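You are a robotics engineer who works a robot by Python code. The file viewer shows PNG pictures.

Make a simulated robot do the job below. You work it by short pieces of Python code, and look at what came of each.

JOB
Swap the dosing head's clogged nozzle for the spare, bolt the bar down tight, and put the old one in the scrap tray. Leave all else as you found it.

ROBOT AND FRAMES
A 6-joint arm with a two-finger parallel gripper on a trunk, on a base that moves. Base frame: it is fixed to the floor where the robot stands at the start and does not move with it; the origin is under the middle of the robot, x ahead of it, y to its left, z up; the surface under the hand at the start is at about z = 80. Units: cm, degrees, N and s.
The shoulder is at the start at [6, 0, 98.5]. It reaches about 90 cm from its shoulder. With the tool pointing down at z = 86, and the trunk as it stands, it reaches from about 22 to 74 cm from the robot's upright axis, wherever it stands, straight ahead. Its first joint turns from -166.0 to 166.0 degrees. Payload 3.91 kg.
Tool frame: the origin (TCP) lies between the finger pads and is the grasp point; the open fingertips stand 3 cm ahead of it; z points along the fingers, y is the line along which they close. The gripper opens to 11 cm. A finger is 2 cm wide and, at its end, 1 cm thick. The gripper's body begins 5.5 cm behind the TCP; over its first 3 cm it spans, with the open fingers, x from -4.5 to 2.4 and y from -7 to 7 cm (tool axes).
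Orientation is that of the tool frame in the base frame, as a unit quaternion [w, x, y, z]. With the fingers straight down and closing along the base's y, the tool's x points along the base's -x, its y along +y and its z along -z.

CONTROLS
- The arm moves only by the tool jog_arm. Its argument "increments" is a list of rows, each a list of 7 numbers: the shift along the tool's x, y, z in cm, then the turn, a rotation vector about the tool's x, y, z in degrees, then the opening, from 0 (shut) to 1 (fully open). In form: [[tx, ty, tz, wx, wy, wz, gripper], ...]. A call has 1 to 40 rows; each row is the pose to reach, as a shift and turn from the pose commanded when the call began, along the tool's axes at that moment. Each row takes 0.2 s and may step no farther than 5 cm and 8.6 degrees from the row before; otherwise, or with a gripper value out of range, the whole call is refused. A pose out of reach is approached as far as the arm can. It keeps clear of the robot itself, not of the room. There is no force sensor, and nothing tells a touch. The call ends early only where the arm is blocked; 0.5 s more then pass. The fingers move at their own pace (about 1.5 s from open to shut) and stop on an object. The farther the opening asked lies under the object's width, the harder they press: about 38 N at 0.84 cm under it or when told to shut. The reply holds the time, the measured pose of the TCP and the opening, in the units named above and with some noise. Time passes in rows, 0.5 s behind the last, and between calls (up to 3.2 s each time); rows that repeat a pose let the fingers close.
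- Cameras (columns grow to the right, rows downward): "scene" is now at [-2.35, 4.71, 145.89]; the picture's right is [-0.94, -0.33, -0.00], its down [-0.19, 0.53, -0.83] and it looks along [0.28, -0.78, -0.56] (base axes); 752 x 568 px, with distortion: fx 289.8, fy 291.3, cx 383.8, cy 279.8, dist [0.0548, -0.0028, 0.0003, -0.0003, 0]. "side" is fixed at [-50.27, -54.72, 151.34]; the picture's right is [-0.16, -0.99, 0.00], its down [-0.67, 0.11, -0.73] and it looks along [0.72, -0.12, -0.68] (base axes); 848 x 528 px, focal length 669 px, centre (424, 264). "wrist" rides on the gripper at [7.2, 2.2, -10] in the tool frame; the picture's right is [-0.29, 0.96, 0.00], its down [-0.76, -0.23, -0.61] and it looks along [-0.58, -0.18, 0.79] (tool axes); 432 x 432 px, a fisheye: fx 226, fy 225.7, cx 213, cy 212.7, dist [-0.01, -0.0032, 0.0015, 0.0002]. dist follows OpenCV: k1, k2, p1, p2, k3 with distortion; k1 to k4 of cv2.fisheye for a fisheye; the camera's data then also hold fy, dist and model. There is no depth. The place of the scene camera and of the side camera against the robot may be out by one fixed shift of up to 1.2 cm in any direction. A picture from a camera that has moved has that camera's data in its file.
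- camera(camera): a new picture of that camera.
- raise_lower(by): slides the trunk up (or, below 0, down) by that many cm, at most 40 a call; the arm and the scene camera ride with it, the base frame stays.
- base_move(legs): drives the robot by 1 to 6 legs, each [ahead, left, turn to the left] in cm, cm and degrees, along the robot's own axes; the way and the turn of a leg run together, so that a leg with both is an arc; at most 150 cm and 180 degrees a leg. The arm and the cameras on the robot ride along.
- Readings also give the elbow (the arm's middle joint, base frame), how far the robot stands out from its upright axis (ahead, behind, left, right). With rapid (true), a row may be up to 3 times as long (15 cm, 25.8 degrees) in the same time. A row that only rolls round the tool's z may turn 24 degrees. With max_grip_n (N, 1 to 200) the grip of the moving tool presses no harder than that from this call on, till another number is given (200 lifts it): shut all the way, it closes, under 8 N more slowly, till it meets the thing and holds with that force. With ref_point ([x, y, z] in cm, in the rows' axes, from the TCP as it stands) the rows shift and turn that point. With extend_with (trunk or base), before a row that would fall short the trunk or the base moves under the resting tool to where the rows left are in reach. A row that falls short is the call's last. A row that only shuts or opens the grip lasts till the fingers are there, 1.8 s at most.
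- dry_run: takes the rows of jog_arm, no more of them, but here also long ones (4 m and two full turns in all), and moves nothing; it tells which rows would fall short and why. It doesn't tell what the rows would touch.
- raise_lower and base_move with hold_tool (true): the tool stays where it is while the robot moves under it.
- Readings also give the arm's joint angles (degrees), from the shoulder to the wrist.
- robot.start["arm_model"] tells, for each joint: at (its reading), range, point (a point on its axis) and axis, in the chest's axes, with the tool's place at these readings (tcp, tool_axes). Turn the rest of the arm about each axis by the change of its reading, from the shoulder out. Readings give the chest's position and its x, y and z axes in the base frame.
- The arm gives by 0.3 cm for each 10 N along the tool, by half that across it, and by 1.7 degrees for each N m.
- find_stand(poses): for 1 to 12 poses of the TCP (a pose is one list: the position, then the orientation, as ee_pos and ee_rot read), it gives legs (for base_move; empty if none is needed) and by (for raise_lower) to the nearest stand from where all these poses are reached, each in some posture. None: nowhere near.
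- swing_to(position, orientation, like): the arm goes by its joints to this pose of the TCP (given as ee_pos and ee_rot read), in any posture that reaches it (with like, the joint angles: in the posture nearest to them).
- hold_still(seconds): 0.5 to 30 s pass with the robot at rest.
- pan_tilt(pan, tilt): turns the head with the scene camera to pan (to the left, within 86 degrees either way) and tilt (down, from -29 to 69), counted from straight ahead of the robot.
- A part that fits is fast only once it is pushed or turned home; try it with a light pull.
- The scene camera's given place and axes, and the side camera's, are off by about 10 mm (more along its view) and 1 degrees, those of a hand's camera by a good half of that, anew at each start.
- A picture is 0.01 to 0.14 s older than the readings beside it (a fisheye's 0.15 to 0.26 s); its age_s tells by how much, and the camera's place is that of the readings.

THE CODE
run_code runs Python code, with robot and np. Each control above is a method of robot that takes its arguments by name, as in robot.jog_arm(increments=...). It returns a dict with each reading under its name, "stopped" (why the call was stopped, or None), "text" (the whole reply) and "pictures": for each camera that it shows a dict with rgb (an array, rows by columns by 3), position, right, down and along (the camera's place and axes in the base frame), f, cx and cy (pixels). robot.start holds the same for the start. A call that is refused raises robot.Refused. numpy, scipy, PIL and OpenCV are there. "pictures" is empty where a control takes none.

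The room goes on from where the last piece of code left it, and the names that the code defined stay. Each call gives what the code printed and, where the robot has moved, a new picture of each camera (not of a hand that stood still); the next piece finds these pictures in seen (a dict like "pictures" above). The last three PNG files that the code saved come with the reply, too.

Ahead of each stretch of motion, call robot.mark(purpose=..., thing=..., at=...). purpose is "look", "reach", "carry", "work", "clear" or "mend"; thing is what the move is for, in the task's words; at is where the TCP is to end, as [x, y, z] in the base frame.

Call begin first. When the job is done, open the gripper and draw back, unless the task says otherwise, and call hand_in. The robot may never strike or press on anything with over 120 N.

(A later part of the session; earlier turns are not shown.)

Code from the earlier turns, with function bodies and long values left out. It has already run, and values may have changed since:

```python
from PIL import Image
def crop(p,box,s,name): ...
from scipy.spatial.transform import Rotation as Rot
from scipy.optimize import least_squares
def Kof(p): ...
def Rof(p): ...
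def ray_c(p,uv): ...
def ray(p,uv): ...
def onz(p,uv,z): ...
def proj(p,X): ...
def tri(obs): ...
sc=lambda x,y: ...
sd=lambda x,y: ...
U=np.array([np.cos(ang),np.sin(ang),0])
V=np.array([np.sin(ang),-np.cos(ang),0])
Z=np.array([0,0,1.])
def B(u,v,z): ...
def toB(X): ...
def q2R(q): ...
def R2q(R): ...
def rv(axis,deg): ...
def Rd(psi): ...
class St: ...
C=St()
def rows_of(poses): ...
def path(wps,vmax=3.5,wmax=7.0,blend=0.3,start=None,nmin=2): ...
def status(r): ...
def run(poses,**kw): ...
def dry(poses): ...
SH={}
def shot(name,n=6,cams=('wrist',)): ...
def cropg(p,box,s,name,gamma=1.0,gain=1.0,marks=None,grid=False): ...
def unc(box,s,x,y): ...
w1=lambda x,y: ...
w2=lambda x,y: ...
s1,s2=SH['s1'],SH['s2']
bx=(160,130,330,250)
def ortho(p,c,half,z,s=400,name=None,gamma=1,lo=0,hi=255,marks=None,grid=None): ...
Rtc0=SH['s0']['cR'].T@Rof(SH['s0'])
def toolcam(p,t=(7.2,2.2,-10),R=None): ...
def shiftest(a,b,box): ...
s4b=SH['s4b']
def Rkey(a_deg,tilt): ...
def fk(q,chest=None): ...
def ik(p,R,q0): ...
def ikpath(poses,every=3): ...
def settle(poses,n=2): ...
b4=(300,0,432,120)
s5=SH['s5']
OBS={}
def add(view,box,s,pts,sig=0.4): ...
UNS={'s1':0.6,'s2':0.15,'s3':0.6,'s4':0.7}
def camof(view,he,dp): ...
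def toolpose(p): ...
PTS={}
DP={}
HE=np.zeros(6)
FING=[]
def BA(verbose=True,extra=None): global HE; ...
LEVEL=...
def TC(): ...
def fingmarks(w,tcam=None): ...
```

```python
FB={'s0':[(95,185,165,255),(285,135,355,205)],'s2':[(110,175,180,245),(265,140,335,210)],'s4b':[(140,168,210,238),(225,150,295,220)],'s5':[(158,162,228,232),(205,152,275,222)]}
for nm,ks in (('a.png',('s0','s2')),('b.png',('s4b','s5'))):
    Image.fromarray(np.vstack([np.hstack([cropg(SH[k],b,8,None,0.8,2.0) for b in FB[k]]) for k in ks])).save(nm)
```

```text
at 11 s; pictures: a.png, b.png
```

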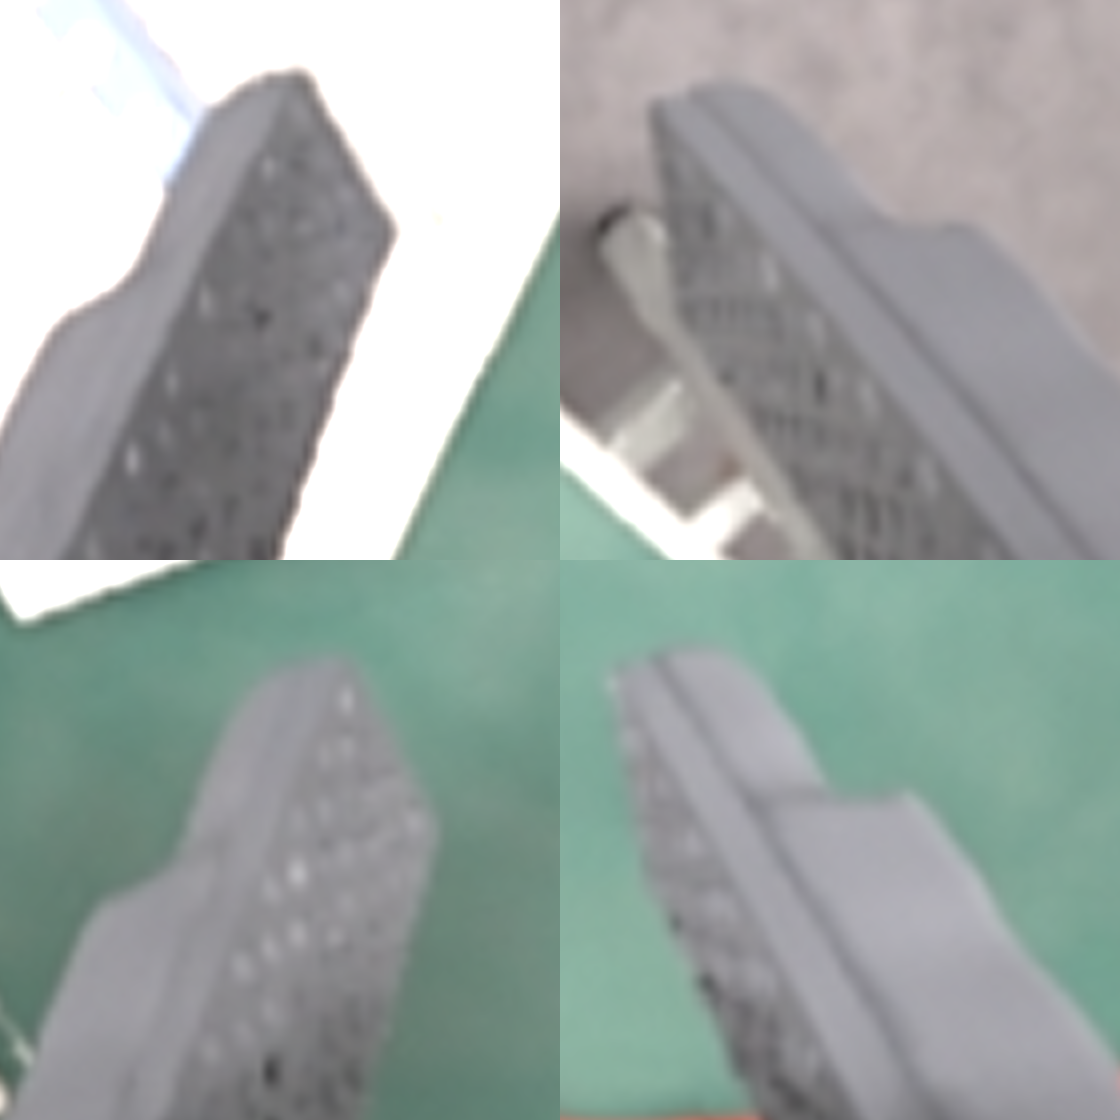

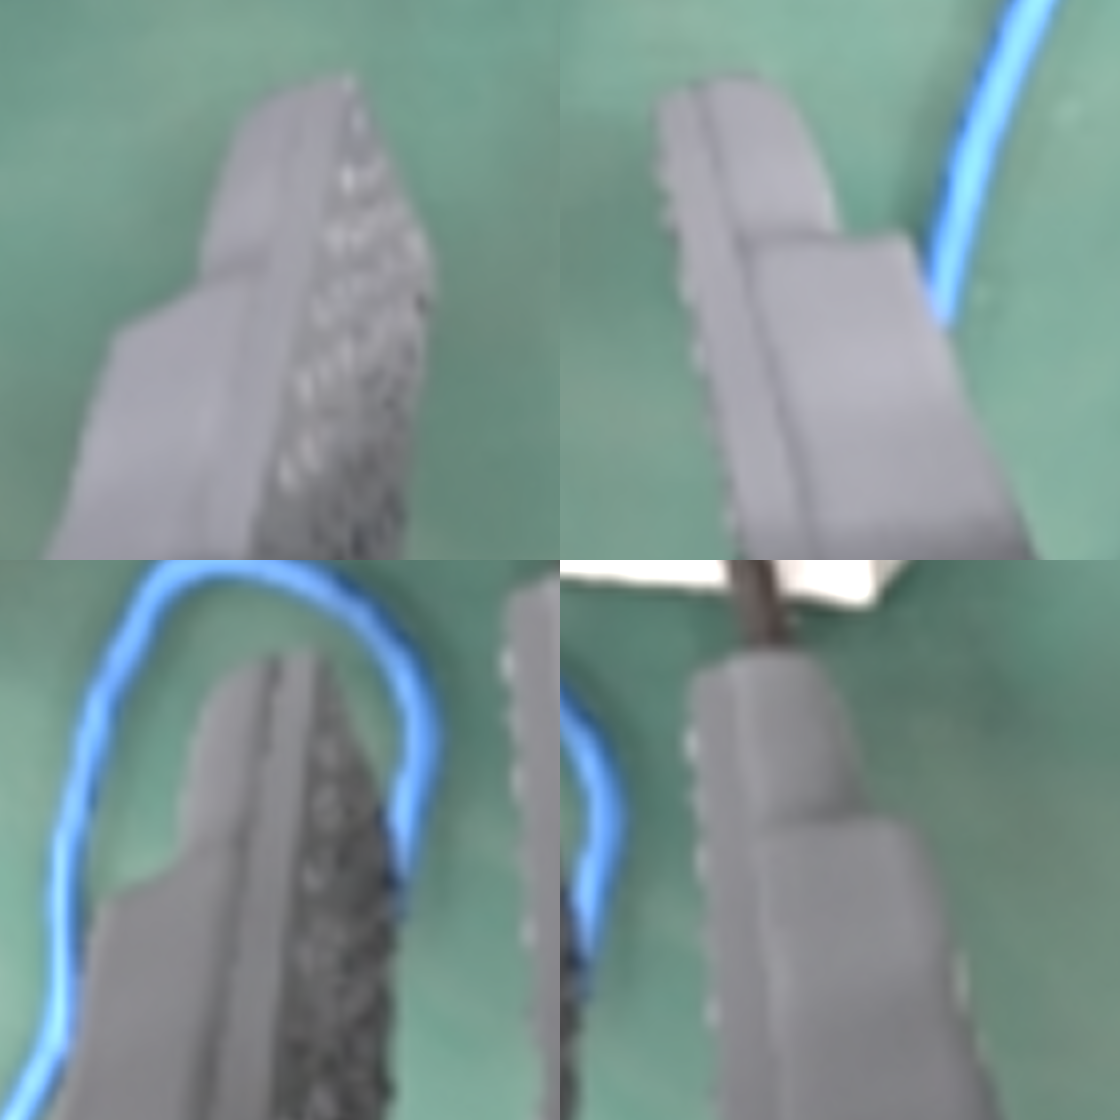

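```python
FP={'s0':dict(tip=((303,68),(90,103)),far=(398,230),step=((60,322),(405,223))),'s2':dict(tip=((345,92),(55,110)),far=(438,262),step=((105,345),(348,228))),
    's4b':dict(tip=((350,72),(97,98)),far=(433,258),step=((115,335),(347,235))),'s5':dict(tip=((315,88),(132,118)),step=((103,343),(352,260)))}
FX=np.array([1,3,0.12,1,1.6,0.5])
def fres(he,fx):
    tcam=toolcam(SH['s0'],np.array([7.05,2.2,-10])+he[:3],Rot.from_rotvec(he[3:6]).as_matrix()@Rtc0)
    hx,tz,dl,xs,ts,zs=fx;X=[];uv=[]
    for k,d in FP.items():
        w={'s0':11,'s2':7.7,'s4b':3.3,'s5':1.32}[k]/2
        for i,sg in enumerate((-1,1)):
            X+=[(hx,sg*(w+dl),tz),(xs,sg*(w+ts),zs)];uv+=[unc(FB[k][i],8,*d['tip'][i]),unc(FB[k][i],8,*d['step'][i])]
        if 'far' in d: X.append((-hx,-(w+dl),tz));uv.append(unc(FB[k][0],8,*d['far']))
    return np.r_[(proj(tcam,X)-uv).ravel()/0.5,(hx-0.98)/0.05,(tz-2.98)/0.05]
s=least_squares(lambda x:np.r_[fres(x[:6],x[6:]),x[:3]/.5,x[3:6]/.012],np.r_[HE,FX])
print(s.x[:3],np.degrees(s.x[3:6]),s.x[6:],np.sqrt(np.diag(np.linalg.inv(s.jac.T@s.jac))),(s.fun*.5).round(1))
FX=s.x[6:].copy()
def BA(verbose=True,extra=None,show=None):
    global HE,FX
    views=list(OBS)
    for v in views:
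        if not v.endswith('_side'): toolpose(SH[v])
        DP.setdefault(v,np.zeros(6))
    cnt={}
    for v in views:
        for n in OBS[v]: cnt[n]=cnt.get(n,0)+1
    names=[n for n in cnt if cnt[n]>=2]
    for n in names:
        if n not in PTS: PTS[n]=tri([(camof(v,HE,DP[v]),OBS[v][n][0]) for v in views if n in OBS[v]])[0]
    x0=np.r_[HE,np.concatenate([DP[v] for v in views]),np.concatenate([PTS[n] for n in names]),FX]
    nv=len(views);idx={n:i for i,n in enumerate(names)}
    pre=[]
    for v in views:
        ns=[n for n in OBS[v] if n in idx]
        pre.append((ns,[idx[n] for n in ns],np.array([OBS[v][n][0] for n in ns]),np.array([OBS[v][n][1] for n in ns])[:,None]))
    def f(x,rep=False):
        he=x[:6];dp=x[6:6+6*nv].reshape(-1,6);X=x[6+6*nv:-6].reshape(-1,3);out=[he[:3]/0.5,he[3:]/np.radians(.7),fres(he,x[-6:])]
        for v,d,(ns,ii,uv,sg) in zip(views,dp,pre):
            e=proj(camof(v,he,d),X[ii])-uv
            if rep: print(v,'rms %.2f'%np.sqrt((e**2).mean()),'d',toB(d[:3]).round(2),np.degrees(toB(d[3:])).round(2),{n:tuple(np.round(a,1).tolist()) for n,a in zip(ns,e) if np.abs(a).max()>0.9})
            out.append((e/sg).ravel())
            if v.endswith('_side'): out+= [d[:3]/1.5,d[3:]/np.radians(1)]
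            else: s=UNS.get(v,0.06); out+=[d[:3]/s,d[3:]/np.radians(0.12 if s<0.3 else 0.8)]
        P={n:X[i] for n,i in idx.items()}
        for g in LEVEL:
            z=np.array([P[n][2] for n in g if n in P])
            if len(z)>1: out.append((z-z.mean())/0.02)
        if extra: out.append(extra(P))
        return np.concatenate(out)
    s=least_squares(f,x0,loss='soft_l1',f_scale=2.0,x_scale='jac',max_nfev=25);x=s.x
    HE=x[:6].copy();FX=x[-6:].copy()
    for i,v in enumerate(views): DP[v]=x[6+6*i:12+6*i].copy()
    for n,i in idx.items(): PTS[n]=x[6+6*nv+3*i:9+6*nv+3*i].copy()
    sd=np.sqrt(np.diag(np.linalg.inv(s.jac.T@s.jac)))
    if verbose:
        f(x,True);print('HE',HE[:3],np.degrees(HE[3:]),'+-',sd[:3],np.degrees(sd[3:6]),'FX',FX)
        for n in sorted(names):
            if show is None or n in show: print(n,toB(PTS[n]).round(2),end='; ')
        print()
UNS['s2']=0.35
BA()
def cam(v):
    if v not in DP:
        toolpose(SH[v]); return camof(v,HE,np.zeros(6))
    return camof(v,HE,DP[v])
b5=(160,60,270,200)
zk=PTS['kL1'][2]+0.22
print('key s5',toB(onz(cam('s5'),[unc(b5,8,*a) for a in [(103,298),(200,270),(320,240),(425,320),(490,520),(563,790)]],zk)))
print('key s4b',toB(onz(cam('s4b'),[unc(b4,9,857,940),unc(b4,9,790,555),unc(b4,9,715,260)],zk)))
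print('key side',toB(onz(cam('s2_side'),[unc(bx,8,*a) for a in [(238,320),(160,275),(465,100)]],zk)))
ortho(cam('s5'),(33,61),(4,5.5),zk,100,'a.png',0.7,grid=1)
ortho(cam('s4b'),(33,62),(4,5.5),zk,100,'b.png',0.7,grid=1)
```

```text
[-0.065 -0.099  0.236] [-0.141 -0.225  0.604] [0.941 2.978 0.129 1.    1.482 0.009] [0.145 0.072 0.111 0.005 0.011 0.003 0.015 0.05  0.018 0.055 0.023 0.088] [ 0.1 -0.1  0.  -0.6 -0.2 -0.2  0.8 -0.   0.2 -0.   0.2  0.2 -0.1  0.5 -0.7 -0.2  0.   0.9 -0.1  0.4 -0.4  0.4  0.5 -0.5 -0.1 -0.  -0.4 -0.1 -0.7  0.1  0.4
  0.1  0.   0.   0.2 -0.4  0.1 -0.5 -0.4 -0.  -0.1 -0.1  0.2 -0.1 -0.2  0.4]
s5 rms 0.32 d [ 0.04  0.04 -0.03] [ 0.01 -0.01  0.04] {'barB1': (-0.9, -0.5)}
s4b rms 0.26 d [-0.06 -0.03  0.01] [ 0.02 -0.07  0.02] {'barB2': (-1.2, -0.7)}
s2 rms 0.17 d [-0.05  0.33 -0.08] [0.13 0.07 0.2 ] {}
s3 rms 0.26 d [-0.1  -0.07  0.04] [ 0.29 -0.09  0.29] {}
s4 rms 0.23 d [-0.85 -0.04  0.04] [ 0.14 -0.01  0.1 ] {}
s1 rms 0.21 d [-0.1  -0.06  0.11] [ 0.08 -0.13  0.17] {}
s0 rms 0.37 d [ 0.03 -0.02  0.01] [0.   0.03 0.06] {'spR1': (1.1, 0.2)}
s2_side rms 0.32 d [-0.82  0.62  1.52] [ 0.22  0.02 -0.39] {'kL1': (-1.0, 0.3)}
HE [-0.139 -0.108  0.188] [-0.107  0.127  0.47 ] +- [0.066 0.036 0.088] [0.134 0.24  0.104] FX [ 0.942  2.965  0.127  0.98   1.482 -0.001]
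barA1 [22.   61.38 85.14]; barA2 [21.99 64.15 85.16]; barB1 [ 2.97 61.31 85.14]; barB2 [ 2.96 64.07 85.15]; bodA1 [22.   60.25 83.47]; bodA2 [21.98 65.28 83.48]; bodB1 [ 2.95 60.19 83.47]; bodB2 [ 2.96 65.2  83.48]; boltA [20.7  62.74 85.73]; boltB [ 4.28 62.7  85.73]; kL1 [29.92 56.38 81.44]; kL2 [29.87 62.53 81.45]; kR1 [35.1  56.35 81.44]; kR2 [35.04 62.52 81.44]; n1 [18.09 62.75 87.45]; n2 [15.29 62.74 87.46]; n3 [12.49 62.71 87.46]; n4 [ 9.68 62.72 87.46]; n5 [ 6.85 62.68 87.46]; post1 [-15.24  65.41  82.6 ]; post2 [-12.06  65.4   82.6 ]; spL1 [-16.53  61.65  81.05]; spL2 [-16.56  67.66  81.06]; spR1 [-6.49 61.61 81.05]; spR2 [-6.61 67.62 81.05]; stL1 [-18.68  63.41  80.48]; stL2 [-18.65  65.8   80.48]; stR1 [-4.34 63.45 80.47]; stR2 [-4.37 65.82 80.47]; tabA1 [24.17 61.61 80.48]; tabA2 [24.18 63.95 80.48]; tabB1 [ 0.78 61.51 80.48]; tabB2 [ 0.81 63.91 80.48]; 
key s5 [[29.866 57.356 81.665]
 [31.103 57.19  81.665]
 [32.483 57.023 81.665]
 [33.386 57.85  81.665]
 [33.665 59.8   81.665]
 [33.953 62.637 81.665]]
key s4b [[34.532 66.112 81.665]
 [34.033 62.483 81.665]
 [33.727 59.8   81.665]]
key side [[30.154 57.368 81.665]
 [33.054 57.004 81.665]
 [34.557 66.065 81.665]]
at 11 s; pictures: a.png, b.png
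```

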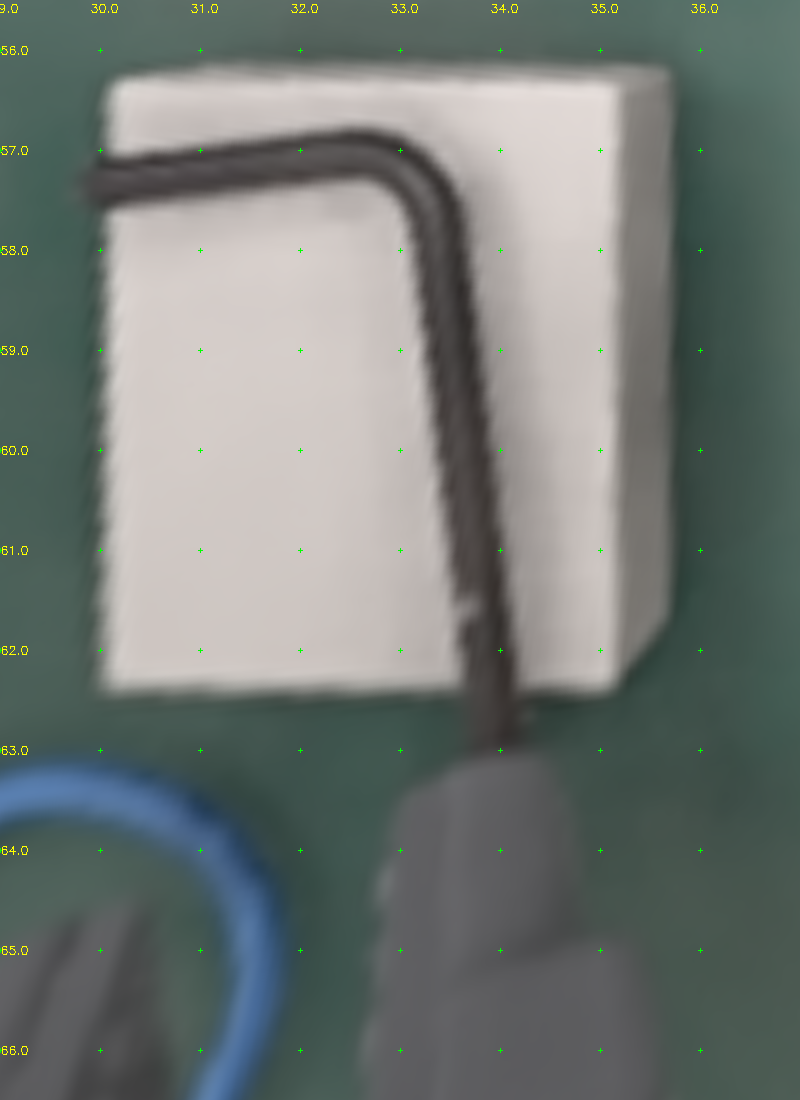

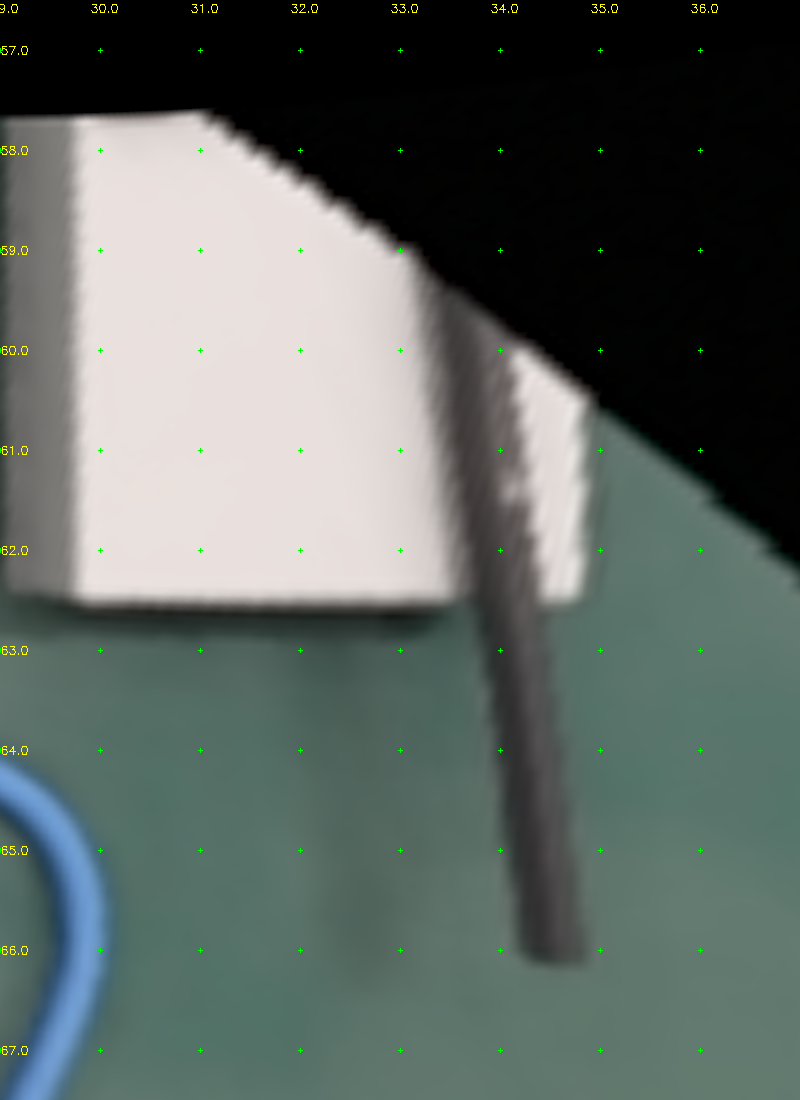

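```python
import matplotlib
matplotlib.use('Agg')
import matplotlib.pyplot as plt
from scipy.ndimage import map_coordinates
def samp(p,X):
    q=proj(p,X);return np.stack([map_coordinates(p['f32'][...,c],[q[:,1],q[:,0]],order=3) for c in range(3)],-1)
def dirv(a): return np.cos(np.radians(a))*U+np.sin(np.radians(a))*V
K0=B(33.33,56.915,81.69);aL=dirv(82.7);aS=dirv(172.7)
fig,ax=plt.subplots(2,2,figsize=(13,9));t=np.linspace(-.6,.6,121)
for A_,(v,d,rg) in zip(ax.ravel(),[('s5',aL,(1.5,4)),('s5',aS,(1.2,2.5)),('s4b',aL,(6.5,8.8)),('s4b',aL,(3.6,4.4))]):
    p=cam(v);pr=[]
    for s_ in np.linspace(*rg,30):
        c=K0+s_*d;n=np.cross(d,c-p['position']);n/=np.linalg.norm(n);pr.append(samp(p,c+t[:,None]*n))
    A_.plot(t,np.mean(pr,0));A_.set_title(v+str(toB(n).round(2)));A_.grid()
plt.savefig('a.png')
for v,n,top in (('s4b','kL2b','kL2'),('s5','kR2b','kR2'),('s5','kR1b','kR1')):
    s=least_squares(lambda z:proj(cam(v),[*PTS[top][:2],z[0]])[0]-OBS[v][n][0],[80]);print(s.x,s.fun)
```

```text
Traceback (most recent call last):
  File "code24", line 2, in <module>
    import matplotlib
ModuleNotFoundError: No module named 'matplotlib'
at 11 s; pictures: none, as the robot has not moved
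```

```python
from scipy.ndimage import map_coordinates
def samp(p,X):
    q=proj(p,X);return np.stack([map_coordinates(p['f32'][...,c],[q[:,1],q[:,0]],order=3) for c in range(3)],-1)
def dirv(a): return np.cos(np.radians(a))*U+np.sin(np.radians(a))*V
K0=B(33.33,56.915,81.69);aL=dirv(82.7);aS=dirv(172.7)
t=np.linspace(-.5,.5,21);print(t)
for (v,d,rg) in [('s5',aL,(1.5,4)),('s5',aS,(1.2,2.5)),('s4b',aL,(6.5,8.8)),('s4b',aL,(3.6,4.4))]:
    p=cam(v);pr=[]
    for s_ in np.linspace(*rg,30):
        c=K0+s_*d;n=np.cross(d,c-p['position']);n/=np.linalg.norm(n);pr.append(samp(p,c+t[:,None]*n))
    print(v,toB(n).round(2),np.mean(pr,0)[:,1].round(0).astype(int))
for v,n,top in (('s4b','kL2b','kL2'),('s5','kR2b','kR2'),('s5','kR1b','kR1')):
    s=least_squares(lambda z:proj(cam(v),[*PTS[top][:2],z[0]])[0]-OBS[v][n][0],[80]);print(s.x,s.fun)
cropg(s5,(168,80,228,130),18,'a.png',0.7,2.0)
```

```text
[-0.5  -0.45 -0.4  -0.35 -0.3  -0.25 -0.2  -0.15 -0.1  -0.05  0.    0.05  0.1   0.15  0.2   0.25  0.3   0.35  0.4   0.45  0.5 ]
s5 [ 0.84 -0.11 -0.54] [167 167 166 148 109  65  41  40  42  40  34  29  32  50  80 104 116 121 126 131 137]
s5 [0.13 0.99 0.11] [172 170 169 163 139  94  53  38  45  51  48  44  40  41  55  85 120 145 158 164 167]
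s4b [ 0.75 -0.1   0.65] [76 76 76 75 70 55 37 27 24 25 31 40 47 49 52 61 72 78 79 81 82]
s4b [ 0.75 -0.1   0.65] [179 158 123  92  69  49  36  34  36  39  46  59  69  71  78 112 164 197 202 202 205]
[80.245] [-0.036  0.501]
[80.162] [-0.04  -0.033]
[80.284] [-0.014 -0.035]
at 11 s; pictures: a.png
```

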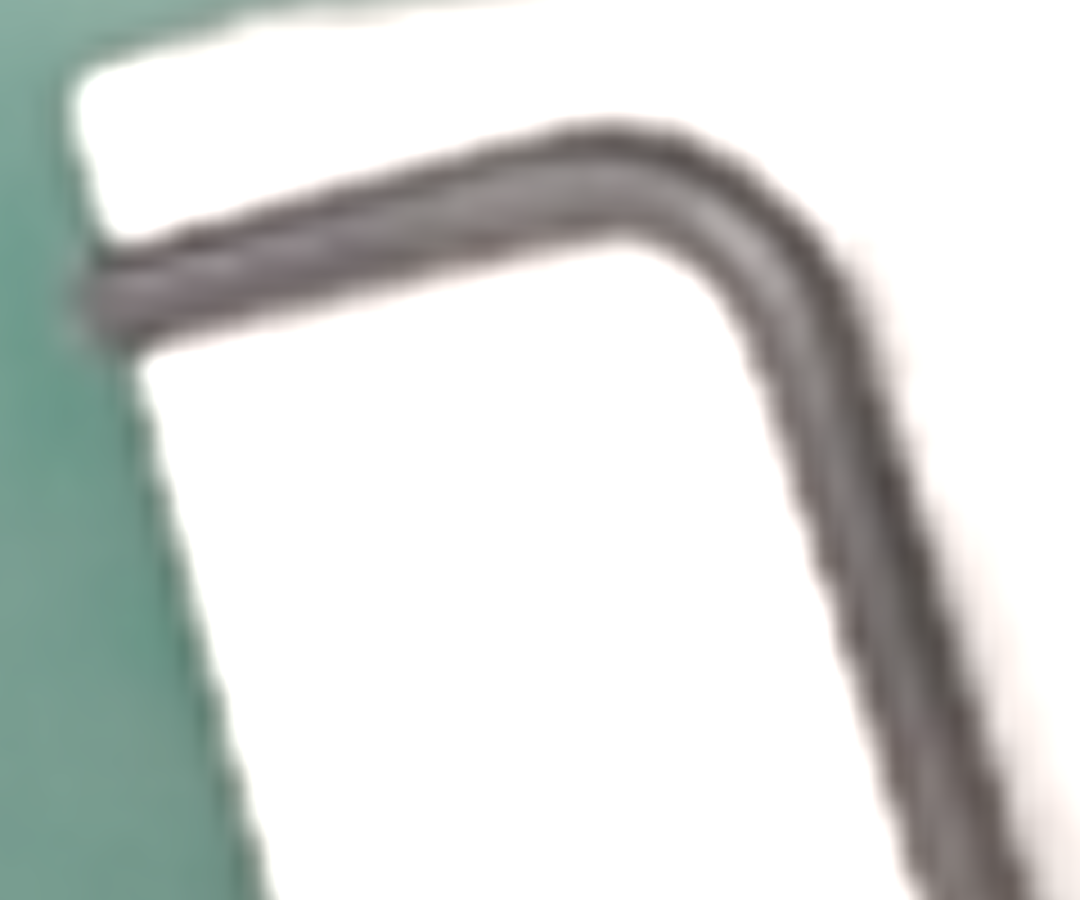

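```python
Rg=Rkey(82.7,30)
G=K0+7.1*aL+B(-0.02,0,0.02)
OFF=B(0.08,-0.04,-0.08)   # commanded minus reached, seen here
Pg=G-2.38*Rg[:,2]+OFF
robot.mark(purpose='reach',thing='hex key',at=list(Pg))
r=run(settle(path([(Pg-1.8*Rg[:,2],Rg,0.09,1.5),(Pg,Rg,0.09,0.7)]),2))
p=shot('s6',20)
toolpose(p);c6=cam('s6')
keyline=[K0+3.25*aS,K0+0.8*aS,K0+0.8*aL,K0+5*aL,K0+9.25*aL]
mk=[proj(c6,keyline),proj(c6,[PTS[n] for n in ('kL1','kR1','kR2','kL2','kL1')])]+fingmarks(p['grip'])
cropg(p,(130,40,290,230),6,'a.png',0.7,marks=mk)
```

```text
t 12.9 stop None | uvz [35.538 63.775 83.72 ] err [0.065 0.009 0.029] rot err [-0.1  -0.19 -0.08] grip 1.03 q [15.5, 60.1, 0.0, 56.5, -25.3, 81.7, 40.5]
at 13 s; pictures: scene, wrist, side, a.png
```

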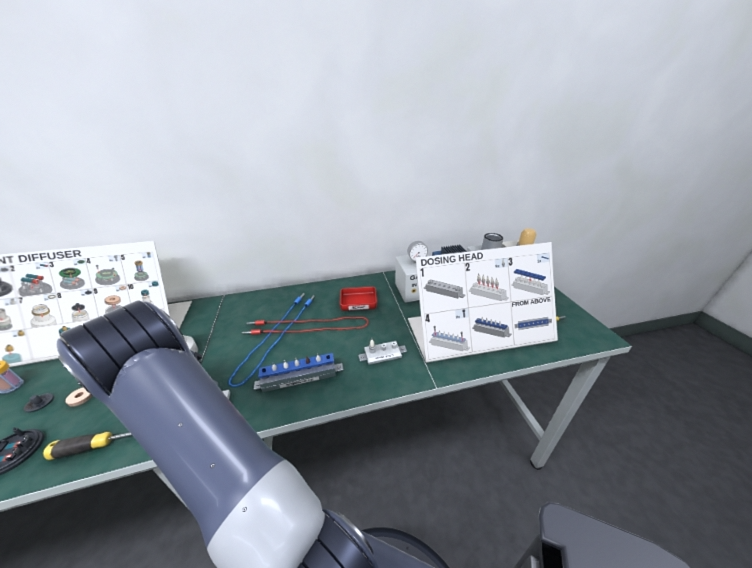

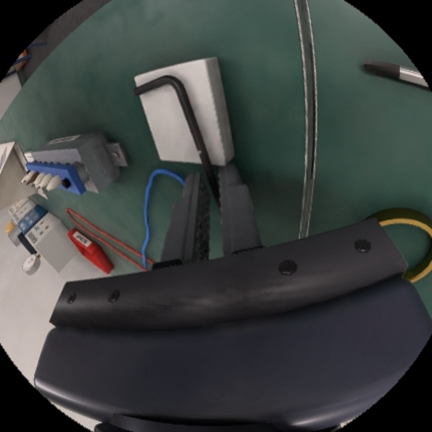

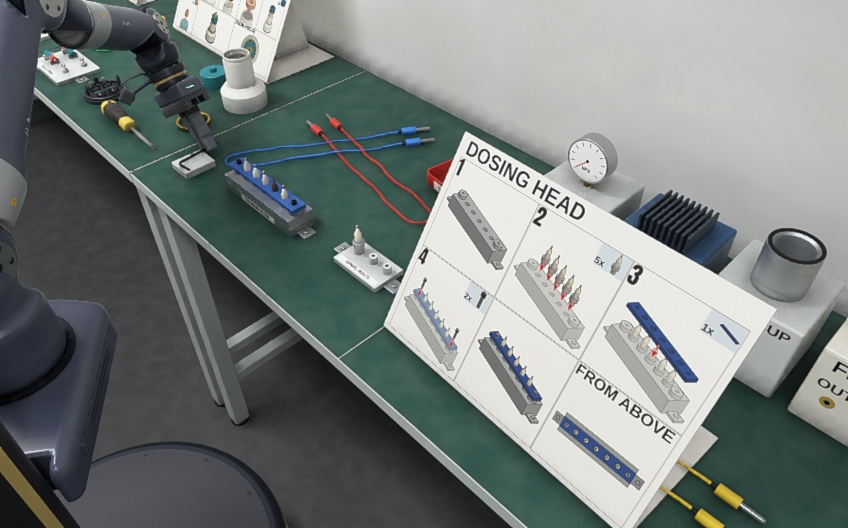

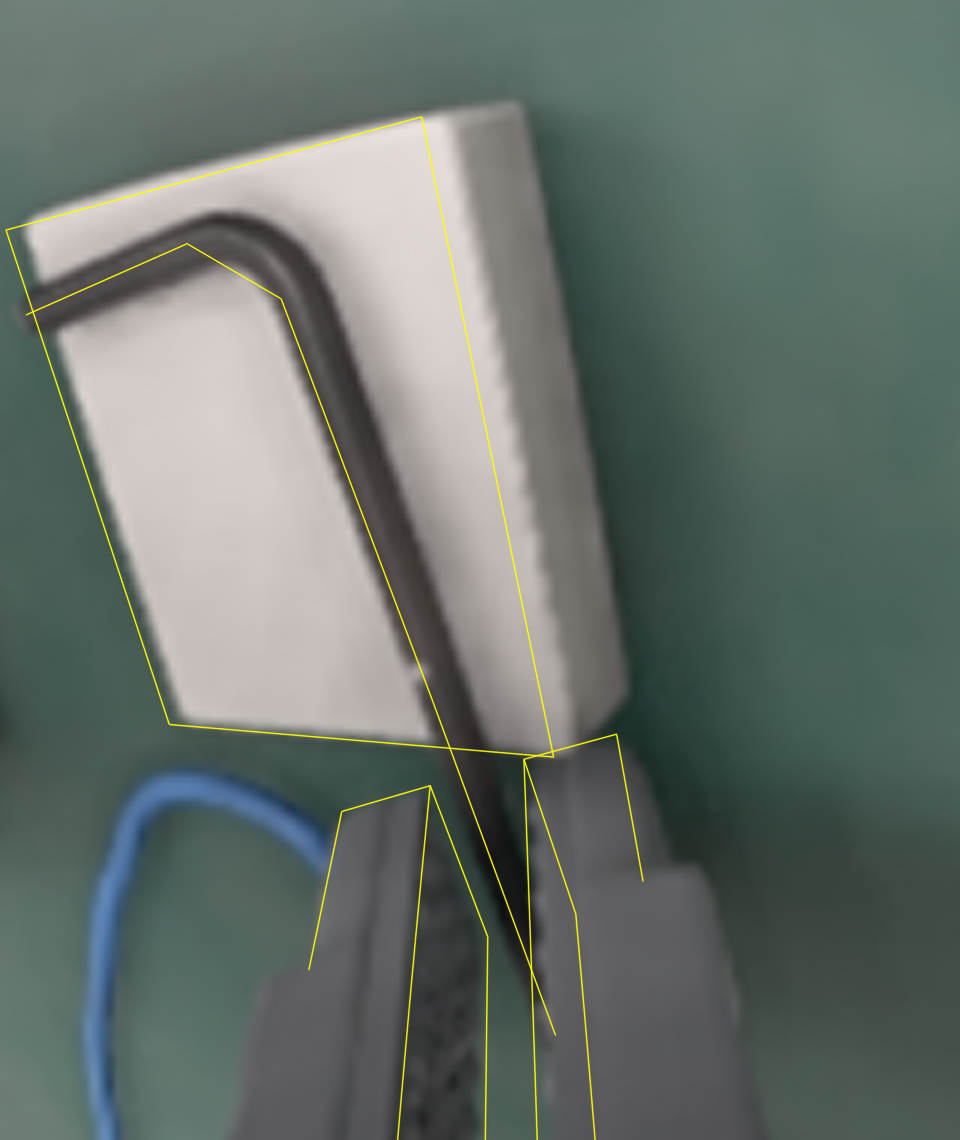

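```python
add('s6',(130,40,0,0),6,dict(kL1=(23,219),kR1=(451,112),kL2=(186,717),kR1b=(522,100,.7),kR2b=(629,692,.7),kR2=(577,750,1.2)))
cropg(SH['s6'],(10,120,140,205),9,'a.png',0.8)
for k in ['s3','s4','s4b','s5','s6']:
    p=SH[k];Rc=Rof(p)@Rtc0.T
    print(k,'ee-cmd',toB(p['ee']-p['cp']),'cam-cmd',toB(p['position']-p['cR']@np.array([7.05,2.2,-10])-p['cp']),np.degrees(toB(Rot.from_matrix(Rc@p['cR'].T).as_rotvec())),'fk',toB(fk(p['q'])[0]-p['cp']))
```

```text
s3 ee-cmd [-0.116  0.139  0.05 ] cam-cmd [-0.042  0.173  0.04 ] [ 0.264  0.009 -0.132] fk [ 0.131 -0.02   0.209]
s4 ee-cmd [0.01  0.007 0.09 ] cam-cmd [ 0.099  0.002 -0.01 ] [ 0.326 -0.259 -0.223] fk [ 0.127 -0.095  0.222]
s4b ee-cmd [-0.031  0.015  0.08 ] cam-cmd [-0.074  0.077  0.07 ] [ 0.398 -0.063 -0.125] fk [ 0.108 -0.055  0.222]
s5 ee-cmd [-0.153  0.035  0.138] cam-cmd [-0.186 -0.178  0.048] [-0.137 -0.216  0.161] fk [ 0.068 -0.062  0.292]
s6 ee-cmd [0.065 0.009 0.029] cam-cmd [0.027 0.102 0.039] [ 0.007 -0.21  -0.146] fk [ 0.085 -0.088  0.176]
at 13 s; pictures: a.png
```

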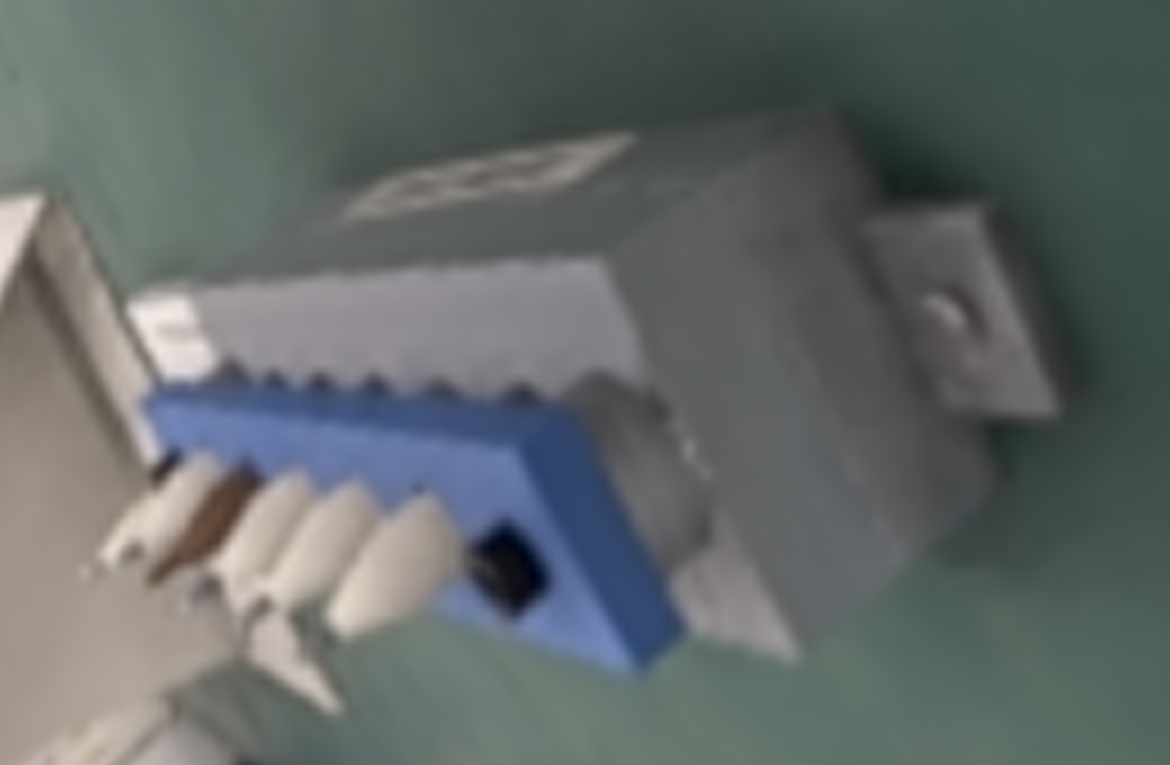

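```python
add('s6',(10,120,0,0),9,dict(barA1=(517,447,.6),barA2=(638,677),bodA1=(605,256,.6),bodA2=(800,660),tabA1=(983,205,.7),tabA2=(1060,417,.6),barB1=(140,403,.8)))
def toolpose(p): p['tR']=p['cR'];p['tp']=p['cp']
UNS.update({'s0':0.15,'s4b':0.04,'s5':0.04,'s6':0.04})
BA()
c6=cam('s6');zk=PTS['kL1'][2]+0.25
b6=(130,40,0,0)
print('key s5',toB(onz(cam('s5'),[unc(b5,8,*a) for a in [(200,270),(320,240),(425,320),(490,520),(563,790)]],zk)))
print('key s4b',toB(onz(cam('s4b'),[unc(b4,9,857,940),unc(b4,9,790,555),unc(b4,9,715,260)],zk)))
print('key s6',toB(onz(c6,[unc(b6,6,*a) for a in [(80,290),(180,247),(330,350),(385,510),(462,740)]],zk)))
```

```text
s5 rms 0.25 d [ 0.04  0.   -0.  ] [ 0.03 -0.11  0.15] {}
s4b rms 0.27 d [-0.02 -0.04 -0.01] [ 0.05 -0.05 -0.01] {'barB2': (-1.2, -0.7)}
s2 rms 0.18 d [-0.    0.4  -0.11] [-0.05  0.18  0.28] {}
s3 rms 0.26 d [-0.1   0.05 -0.02] [ 0.21 -0.02  0.19] {}
s4 rms 0.24 d [-0.73 -0.09 -0.02] [ 0.14 -0.14 -0.06] {}
s1 rms 0.20 d [0.04 0.03 0.05] [-0.04  0.07  0.1 ] {}
s0 rms 0.33 d [ 0.09 -0.06  0.07] [-0.01  0.02  0.03] {'spR1': (1.0, 0.2)}
s2_side rms 0.34 d [-0.78  0.62  1.49] [ 0.22 -0.01 -0.36] {'kL1': (-1.1, 0.4)}
s6 rms 0.35 d [-0.03  0.04  0.01] [ 0.01  0.05 -0.02] {}
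HE [-0.203 -0.087  0.184] [-0.014  0.377  0.493] +- [0.062 0.035 0.085] [0.125 0.229 0.106] FX [0.94  2.972 0.124 0.96  1.483 0.017]
barA1 [22.1  61.38 85.03]; barA2 [22.09 64.15 85.05]; barB1 [ 3.06 61.32 85.02]; barB2 [ 3.05 64.08 85.03]; bodA1 [22.11 60.25 83.33]; bodA2 [22.08 65.28 83.35]; bodB1 [ 3.03 60.2  83.34]; bodB2 [ 3.05 65.21 83.35]; boltA [20.8  62.74 85.6 ]; boltB [ 4.36 62.71 85.6 ]; kL1 [30.04 56.35 81.28]; kL2 [30.   62.53 81.28]; kR1 [35.25 56.36 81.28]; kR1b [35.11 56.39 79.83]; kR2 [35.19 62.53 81.28]; kR2b [35.22 62.48 80.08]; n1 [18.19 62.75 87.33]; n2 [15.39 62.74 87.33]; n3 [12.58 62.71 87.33]; n4 [ 9.76 62.73 87.33]; n5 [ 6.93 62.69 87.33]; post1 [-15.16  65.43  82.47]; post2 [-11.97  65.42  82.47]; spL1 [-16.45  61.68  80.93]; spL2 [-16.48  67.69  80.93]; spR1 [-6.41 61.63 80.92]; spR2 [-6.52 67.64 80.93]; stL1 [-18.61  63.44  80.34]; stL2 [-18.58  65.83  80.34]; stR1 [-4.26 63.47 80.34]; stR2 [-4.28 65.83 80.34]; tabA1 [24.28 61.6  80.34]; tabA2 [24.28 63.96 80.35]; tabB1 [ 0.86 61.52 80.35]; tabB2 [ 0.89 63.92 80.35]; 
key s5 [[31.238 57.189 81.53 ]
 [32.624 57.025 81.53 ]
 [33.531 57.858 81.53 ]
 [33.811 59.812 81.53 ]
 [34.101 62.647 81.53 ]]
key s4b [[34.659 66.118 81.53 ]
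 [34.151 62.482 81.53 ]
 [33.839 59.796 81.53 ]]
key s6 [[30.825 57.233 81.53 ]
 [32.282 57.05  81.53 ]
 [33.674 58.282 81.53 ]
 [33.833 59.878 81.53 ]
 [34.07  62.349 81.53 ]]
at 13 s; pictures: none, as the robot has not moved
```

```python
K0=B(33.46,56.92,81.53)
Pg=C.p+0.08*Rg[:,1]+0.12*Rg[:,2]
robot.mark(purpose='reach',thing='hex key',at=list(Pg))
r=run([(Pg,Rg,0.09),(Pg,Rg,0.0),(Pg,Rg,0.0),(Pg,Rg,0.0)])
p=shot('s7',10)
KEYHOME=(Pg.copy(),Rg.copy())
robot.mark(purpose='carry',thing='hex key',at=list(B(22,56,90)))
r=run(settle(path([(Pg+B(0,0,3.0),Rg,0,1.5)]),1))
p2=shot('s8',20)
Image.fromarray(np.hstack([cropg(q,(125,45,255,230),5,None,0.7) for q in (p,p2)])).save('a.png')
```

```text
t 14.0 stop None | uvz [35.34  63.991 83.6  ] err [-0.141  0.226  0.053] rot err [-0.1  -0.19 -0.08] grip 0.39 q [15.6, 60.3, 0.0, 56.4, -25.4, 81.6, 40.5]
t 15.0 stop None | uvz [35.331 63.9   86.57 ] err [-0.151  0.135  0.023] rot err [-0.1  -0.19 -0.08] grip 0.39 q [15.6, 57.6, 0.0, 55.8, -25.2, 84.4, 39.1]
at 15 s; pictures: scene, wrist, side, a.png
```

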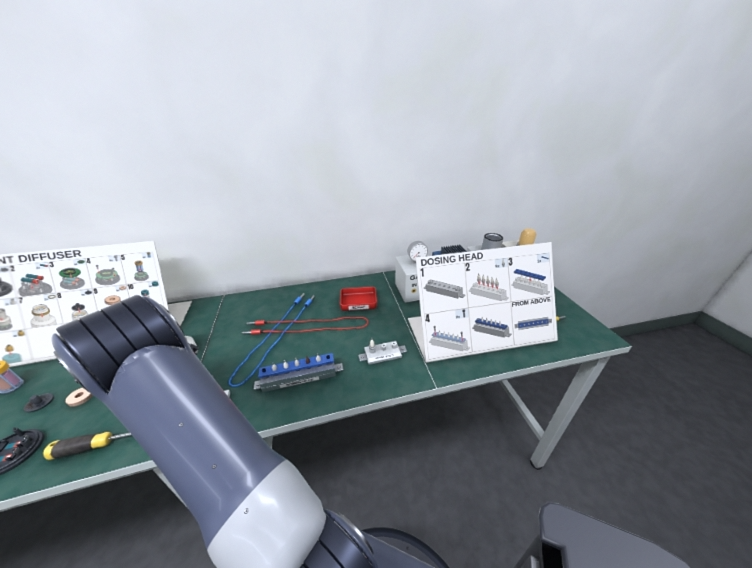

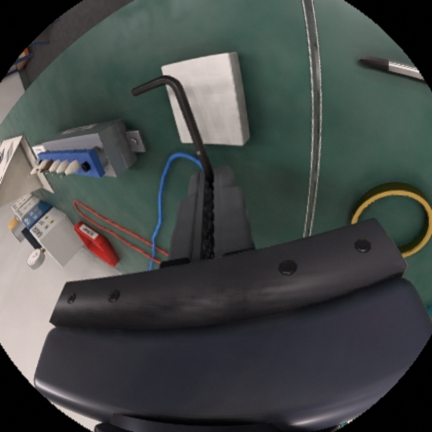

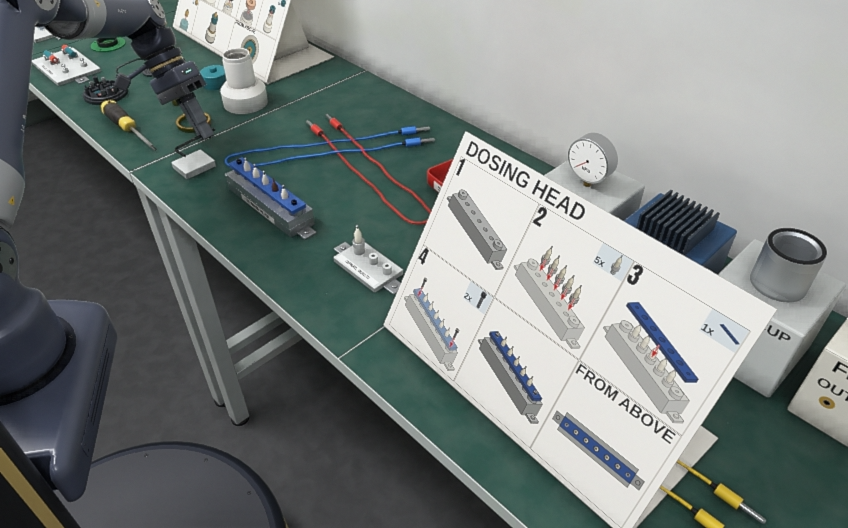

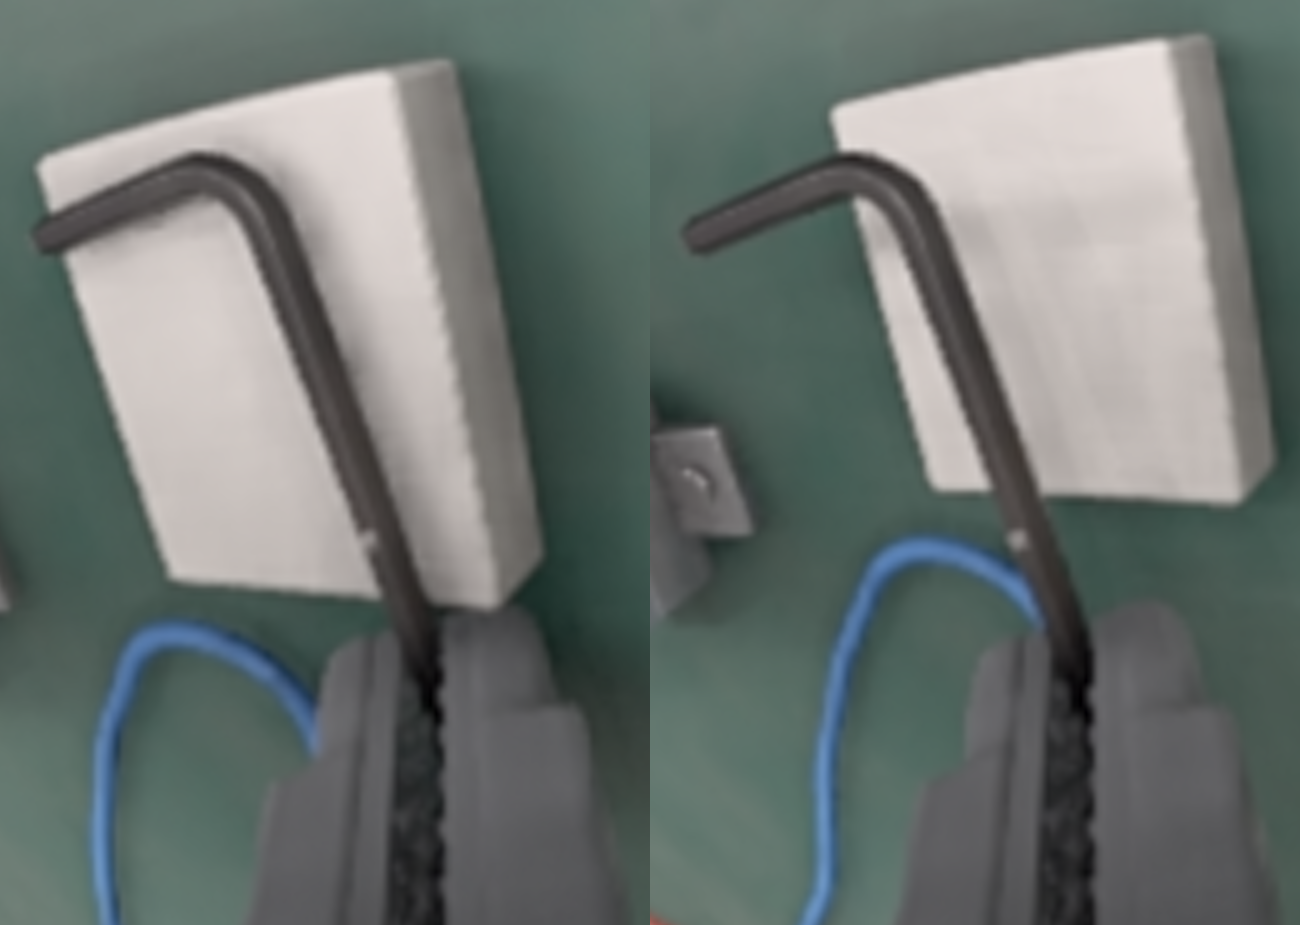

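```python
bb=(125,45,0,0)
add('s7',bb,5,dict(kL1=(37,162),kR1=(391,68),kL2=(170,578),kR2=(495,610,.7),kR1b=(452,58,.7),kR2b=(544,553,.7)))
add('s8',(125-130,45,0,0),5,dict(kL1=(831,107),kR1=(1168,38),kL2=(930,490),kR2=(1241,505),kR1b=(1212,33,.7),kR2b=(1276,460,.7),tabA1=(719,426,.6),tabA2=(755,534,.6)))
UNS.update(s7=0.04,s8=0.04)
BA(show=['boltA','boltB','kL1','kR2','n4'])
def hexfit(v,c,z,verbose=True):
    p=cam(v) if isinstance(v,str) else v
    th=np.radians(np.arange(0,360,3.));out=[]
    for r_ in np.arange(0.18,0.43,0.04):
        X=B(c[0],c[1],z)+r_*(np.cos(th)[:,None]*U+np.sin(th)[:,None]*V)
        g=np.log(samp(p,X)[:,:2].mean(1));h=(g*np.exp(6j*th)).mean()*2
        out.append((r_,g.mean(),abs(h),np.degrees(np.angle(h))/6%60))
    if verbose: print(v if isinstance(v,str) else '');print(np.array(out).round(2).T)
A_=toB(PTS['boltA']);B_=toB(PTS['boltB'])
hexfit('s4b',A_,A_[2]);hexfit('s4',A_,A_[2]);hexfit('s3',B_,B_[2])
Image.fromarray(np.hstack([ortho(cam(v),c,0.6,c[2],350,None,lo=5,hi=50,marks=[c])[0] for v,c in (('s4b',A_),('s4',A_),('s3',B_))])).save('a.png')
def hexbar(p0,d,n,L,af=0.48):
    m=np.cross(d,n);R_=af/np.sqrt(3)
    ring=np.array([R_*(np.cos(t)*m+np.sin(t)*n) for t in np.radians(np.arange(0,361,60))])
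    return [p0+L*d+ring]+[np.array([p0+0.9*d+r_,p0+L*d+r_]) for r_ in ring[:6]]
c7=cam('s7');K0[2]=PTS['kL1'][2]+0.24
print('key s7',toB(onz(c7,[unc(bb,5,*a) for a in [(80,222),(170,180),(285,270),(345,415),(405,580)]],K0[2])))
cropg(SH['s8'],(125,65,200,125),16,'b.png',0.7,1.5,marks=[proj(c7,l) for l in hexbar(K0,aS,Z,3.25)[:1]]+[proj(c7,[K0+3.25*aS,K0,K0+3*aL])])
```

```text
s5 rms 0.27 d [ 0.04 -0.03  0.01] [ 0.04 -0.14  0.11] {}
s4b rms 0.28 d [-0.03 -0.06 -0.01] [ 0.06 -0.05 -0.02] {'barB2': (-1.2, -0.7)}
s2 rms 0.18 d [ 0.02  0.39 -0.12] [-0.02  0.14  0.27] {}
s3 rms 0.26 d [-0.09  0.05 -0.01] [ 0.24 -0.06  0.18] {}
s4 rms 0.24 d [-0.73 -0.1  -0.01] [ 0.16 -0.14 -0.07] {}
s1 rms 0.20 d [0.04 0.02 0.03] [-0.01  0.05  0.09] {}
s0 rms 0.33 d [ 0.08 -0.06  0.05] [-0.01  0.01  0.03] {'spR1': (1.0, 0.2)}
s2_side rms 0.35 d [-0.76  0.73  1.49] [ 0.25 -0.   -0.32] {'kL1': (-1.2, 0.4)}
s6 rms 0.42 d [-0.02  0.01  0.03] [ 0.01  0.01 -0.01] {'kR2': (-0.3, 1.1), 'tabA1': (-0.2, 1.0)}
s7 rms 0.22 d [0.   0.02 0.04] [ 0.02 -0.03  0.02] {}
s8 rms 0.34 d [-0.    0.05 -0.13] [-0.03  0.08  0.03] {}
HE [-0.175 -0.095  0.181] [-0.041  0.28   0.464] +- [0.061 0.035 0.085] [0.123 0.221 0.104] FX [0.942 2.969 0.126 0.97  1.484 0.008]
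boltA [20.79 62.72 85.62]; boltB [ 4.37 62.7  85.62]; kL1 [30.06 56.31 81.31]; kR2 [35.18 62.52 81.31]; n4 [ 9.77 62.71 87.35]; 
s4b
[[ 0.18  0.22  0.26  0.3   0.34  0.38  0.42]
 [ 3.1   3.03  2.9   3.02  3.34  3.47  3.39]
 [ 0.01  0.05  0.13  0.11  0.05  0.02  0.03]
 [34.58 24.37 20.56 21.21 24.88 36.53 22.34]]
s4
[[ 0.18  0.22  0.26  0.3   0.34  0.38  0.42]
 [ 3.12  3.02  2.88  3.04  3.37  3.5   3.42]
 [ 0.    0.03  0.02  0.06  0.04  0.02  0.02]
 [ 2.8  13.63 26.47 38.26 39.56 40.5  35.1 ]]
s3
[[ 0.18  0.22  0.26  0.3   0.34  0.38  0.42]
 [ 2.97  2.86  2.7   2.8   3.15  3.3   3.33]
 [ 0.    0.01  0.04  0.07  0.02  0.    0.03]
 [28.8  23.56 38.79 37.08 35.32 34.65 22.12]]
key s7 [[30.769 57.221 81.546]
 [32.361 56.986 81.546]
 [33.6   58.239 81.546]
 [33.903 59.977 81.546]
 [34.17  62.081 81.546]]
at 15 s; pictures: a.png, b.png
```

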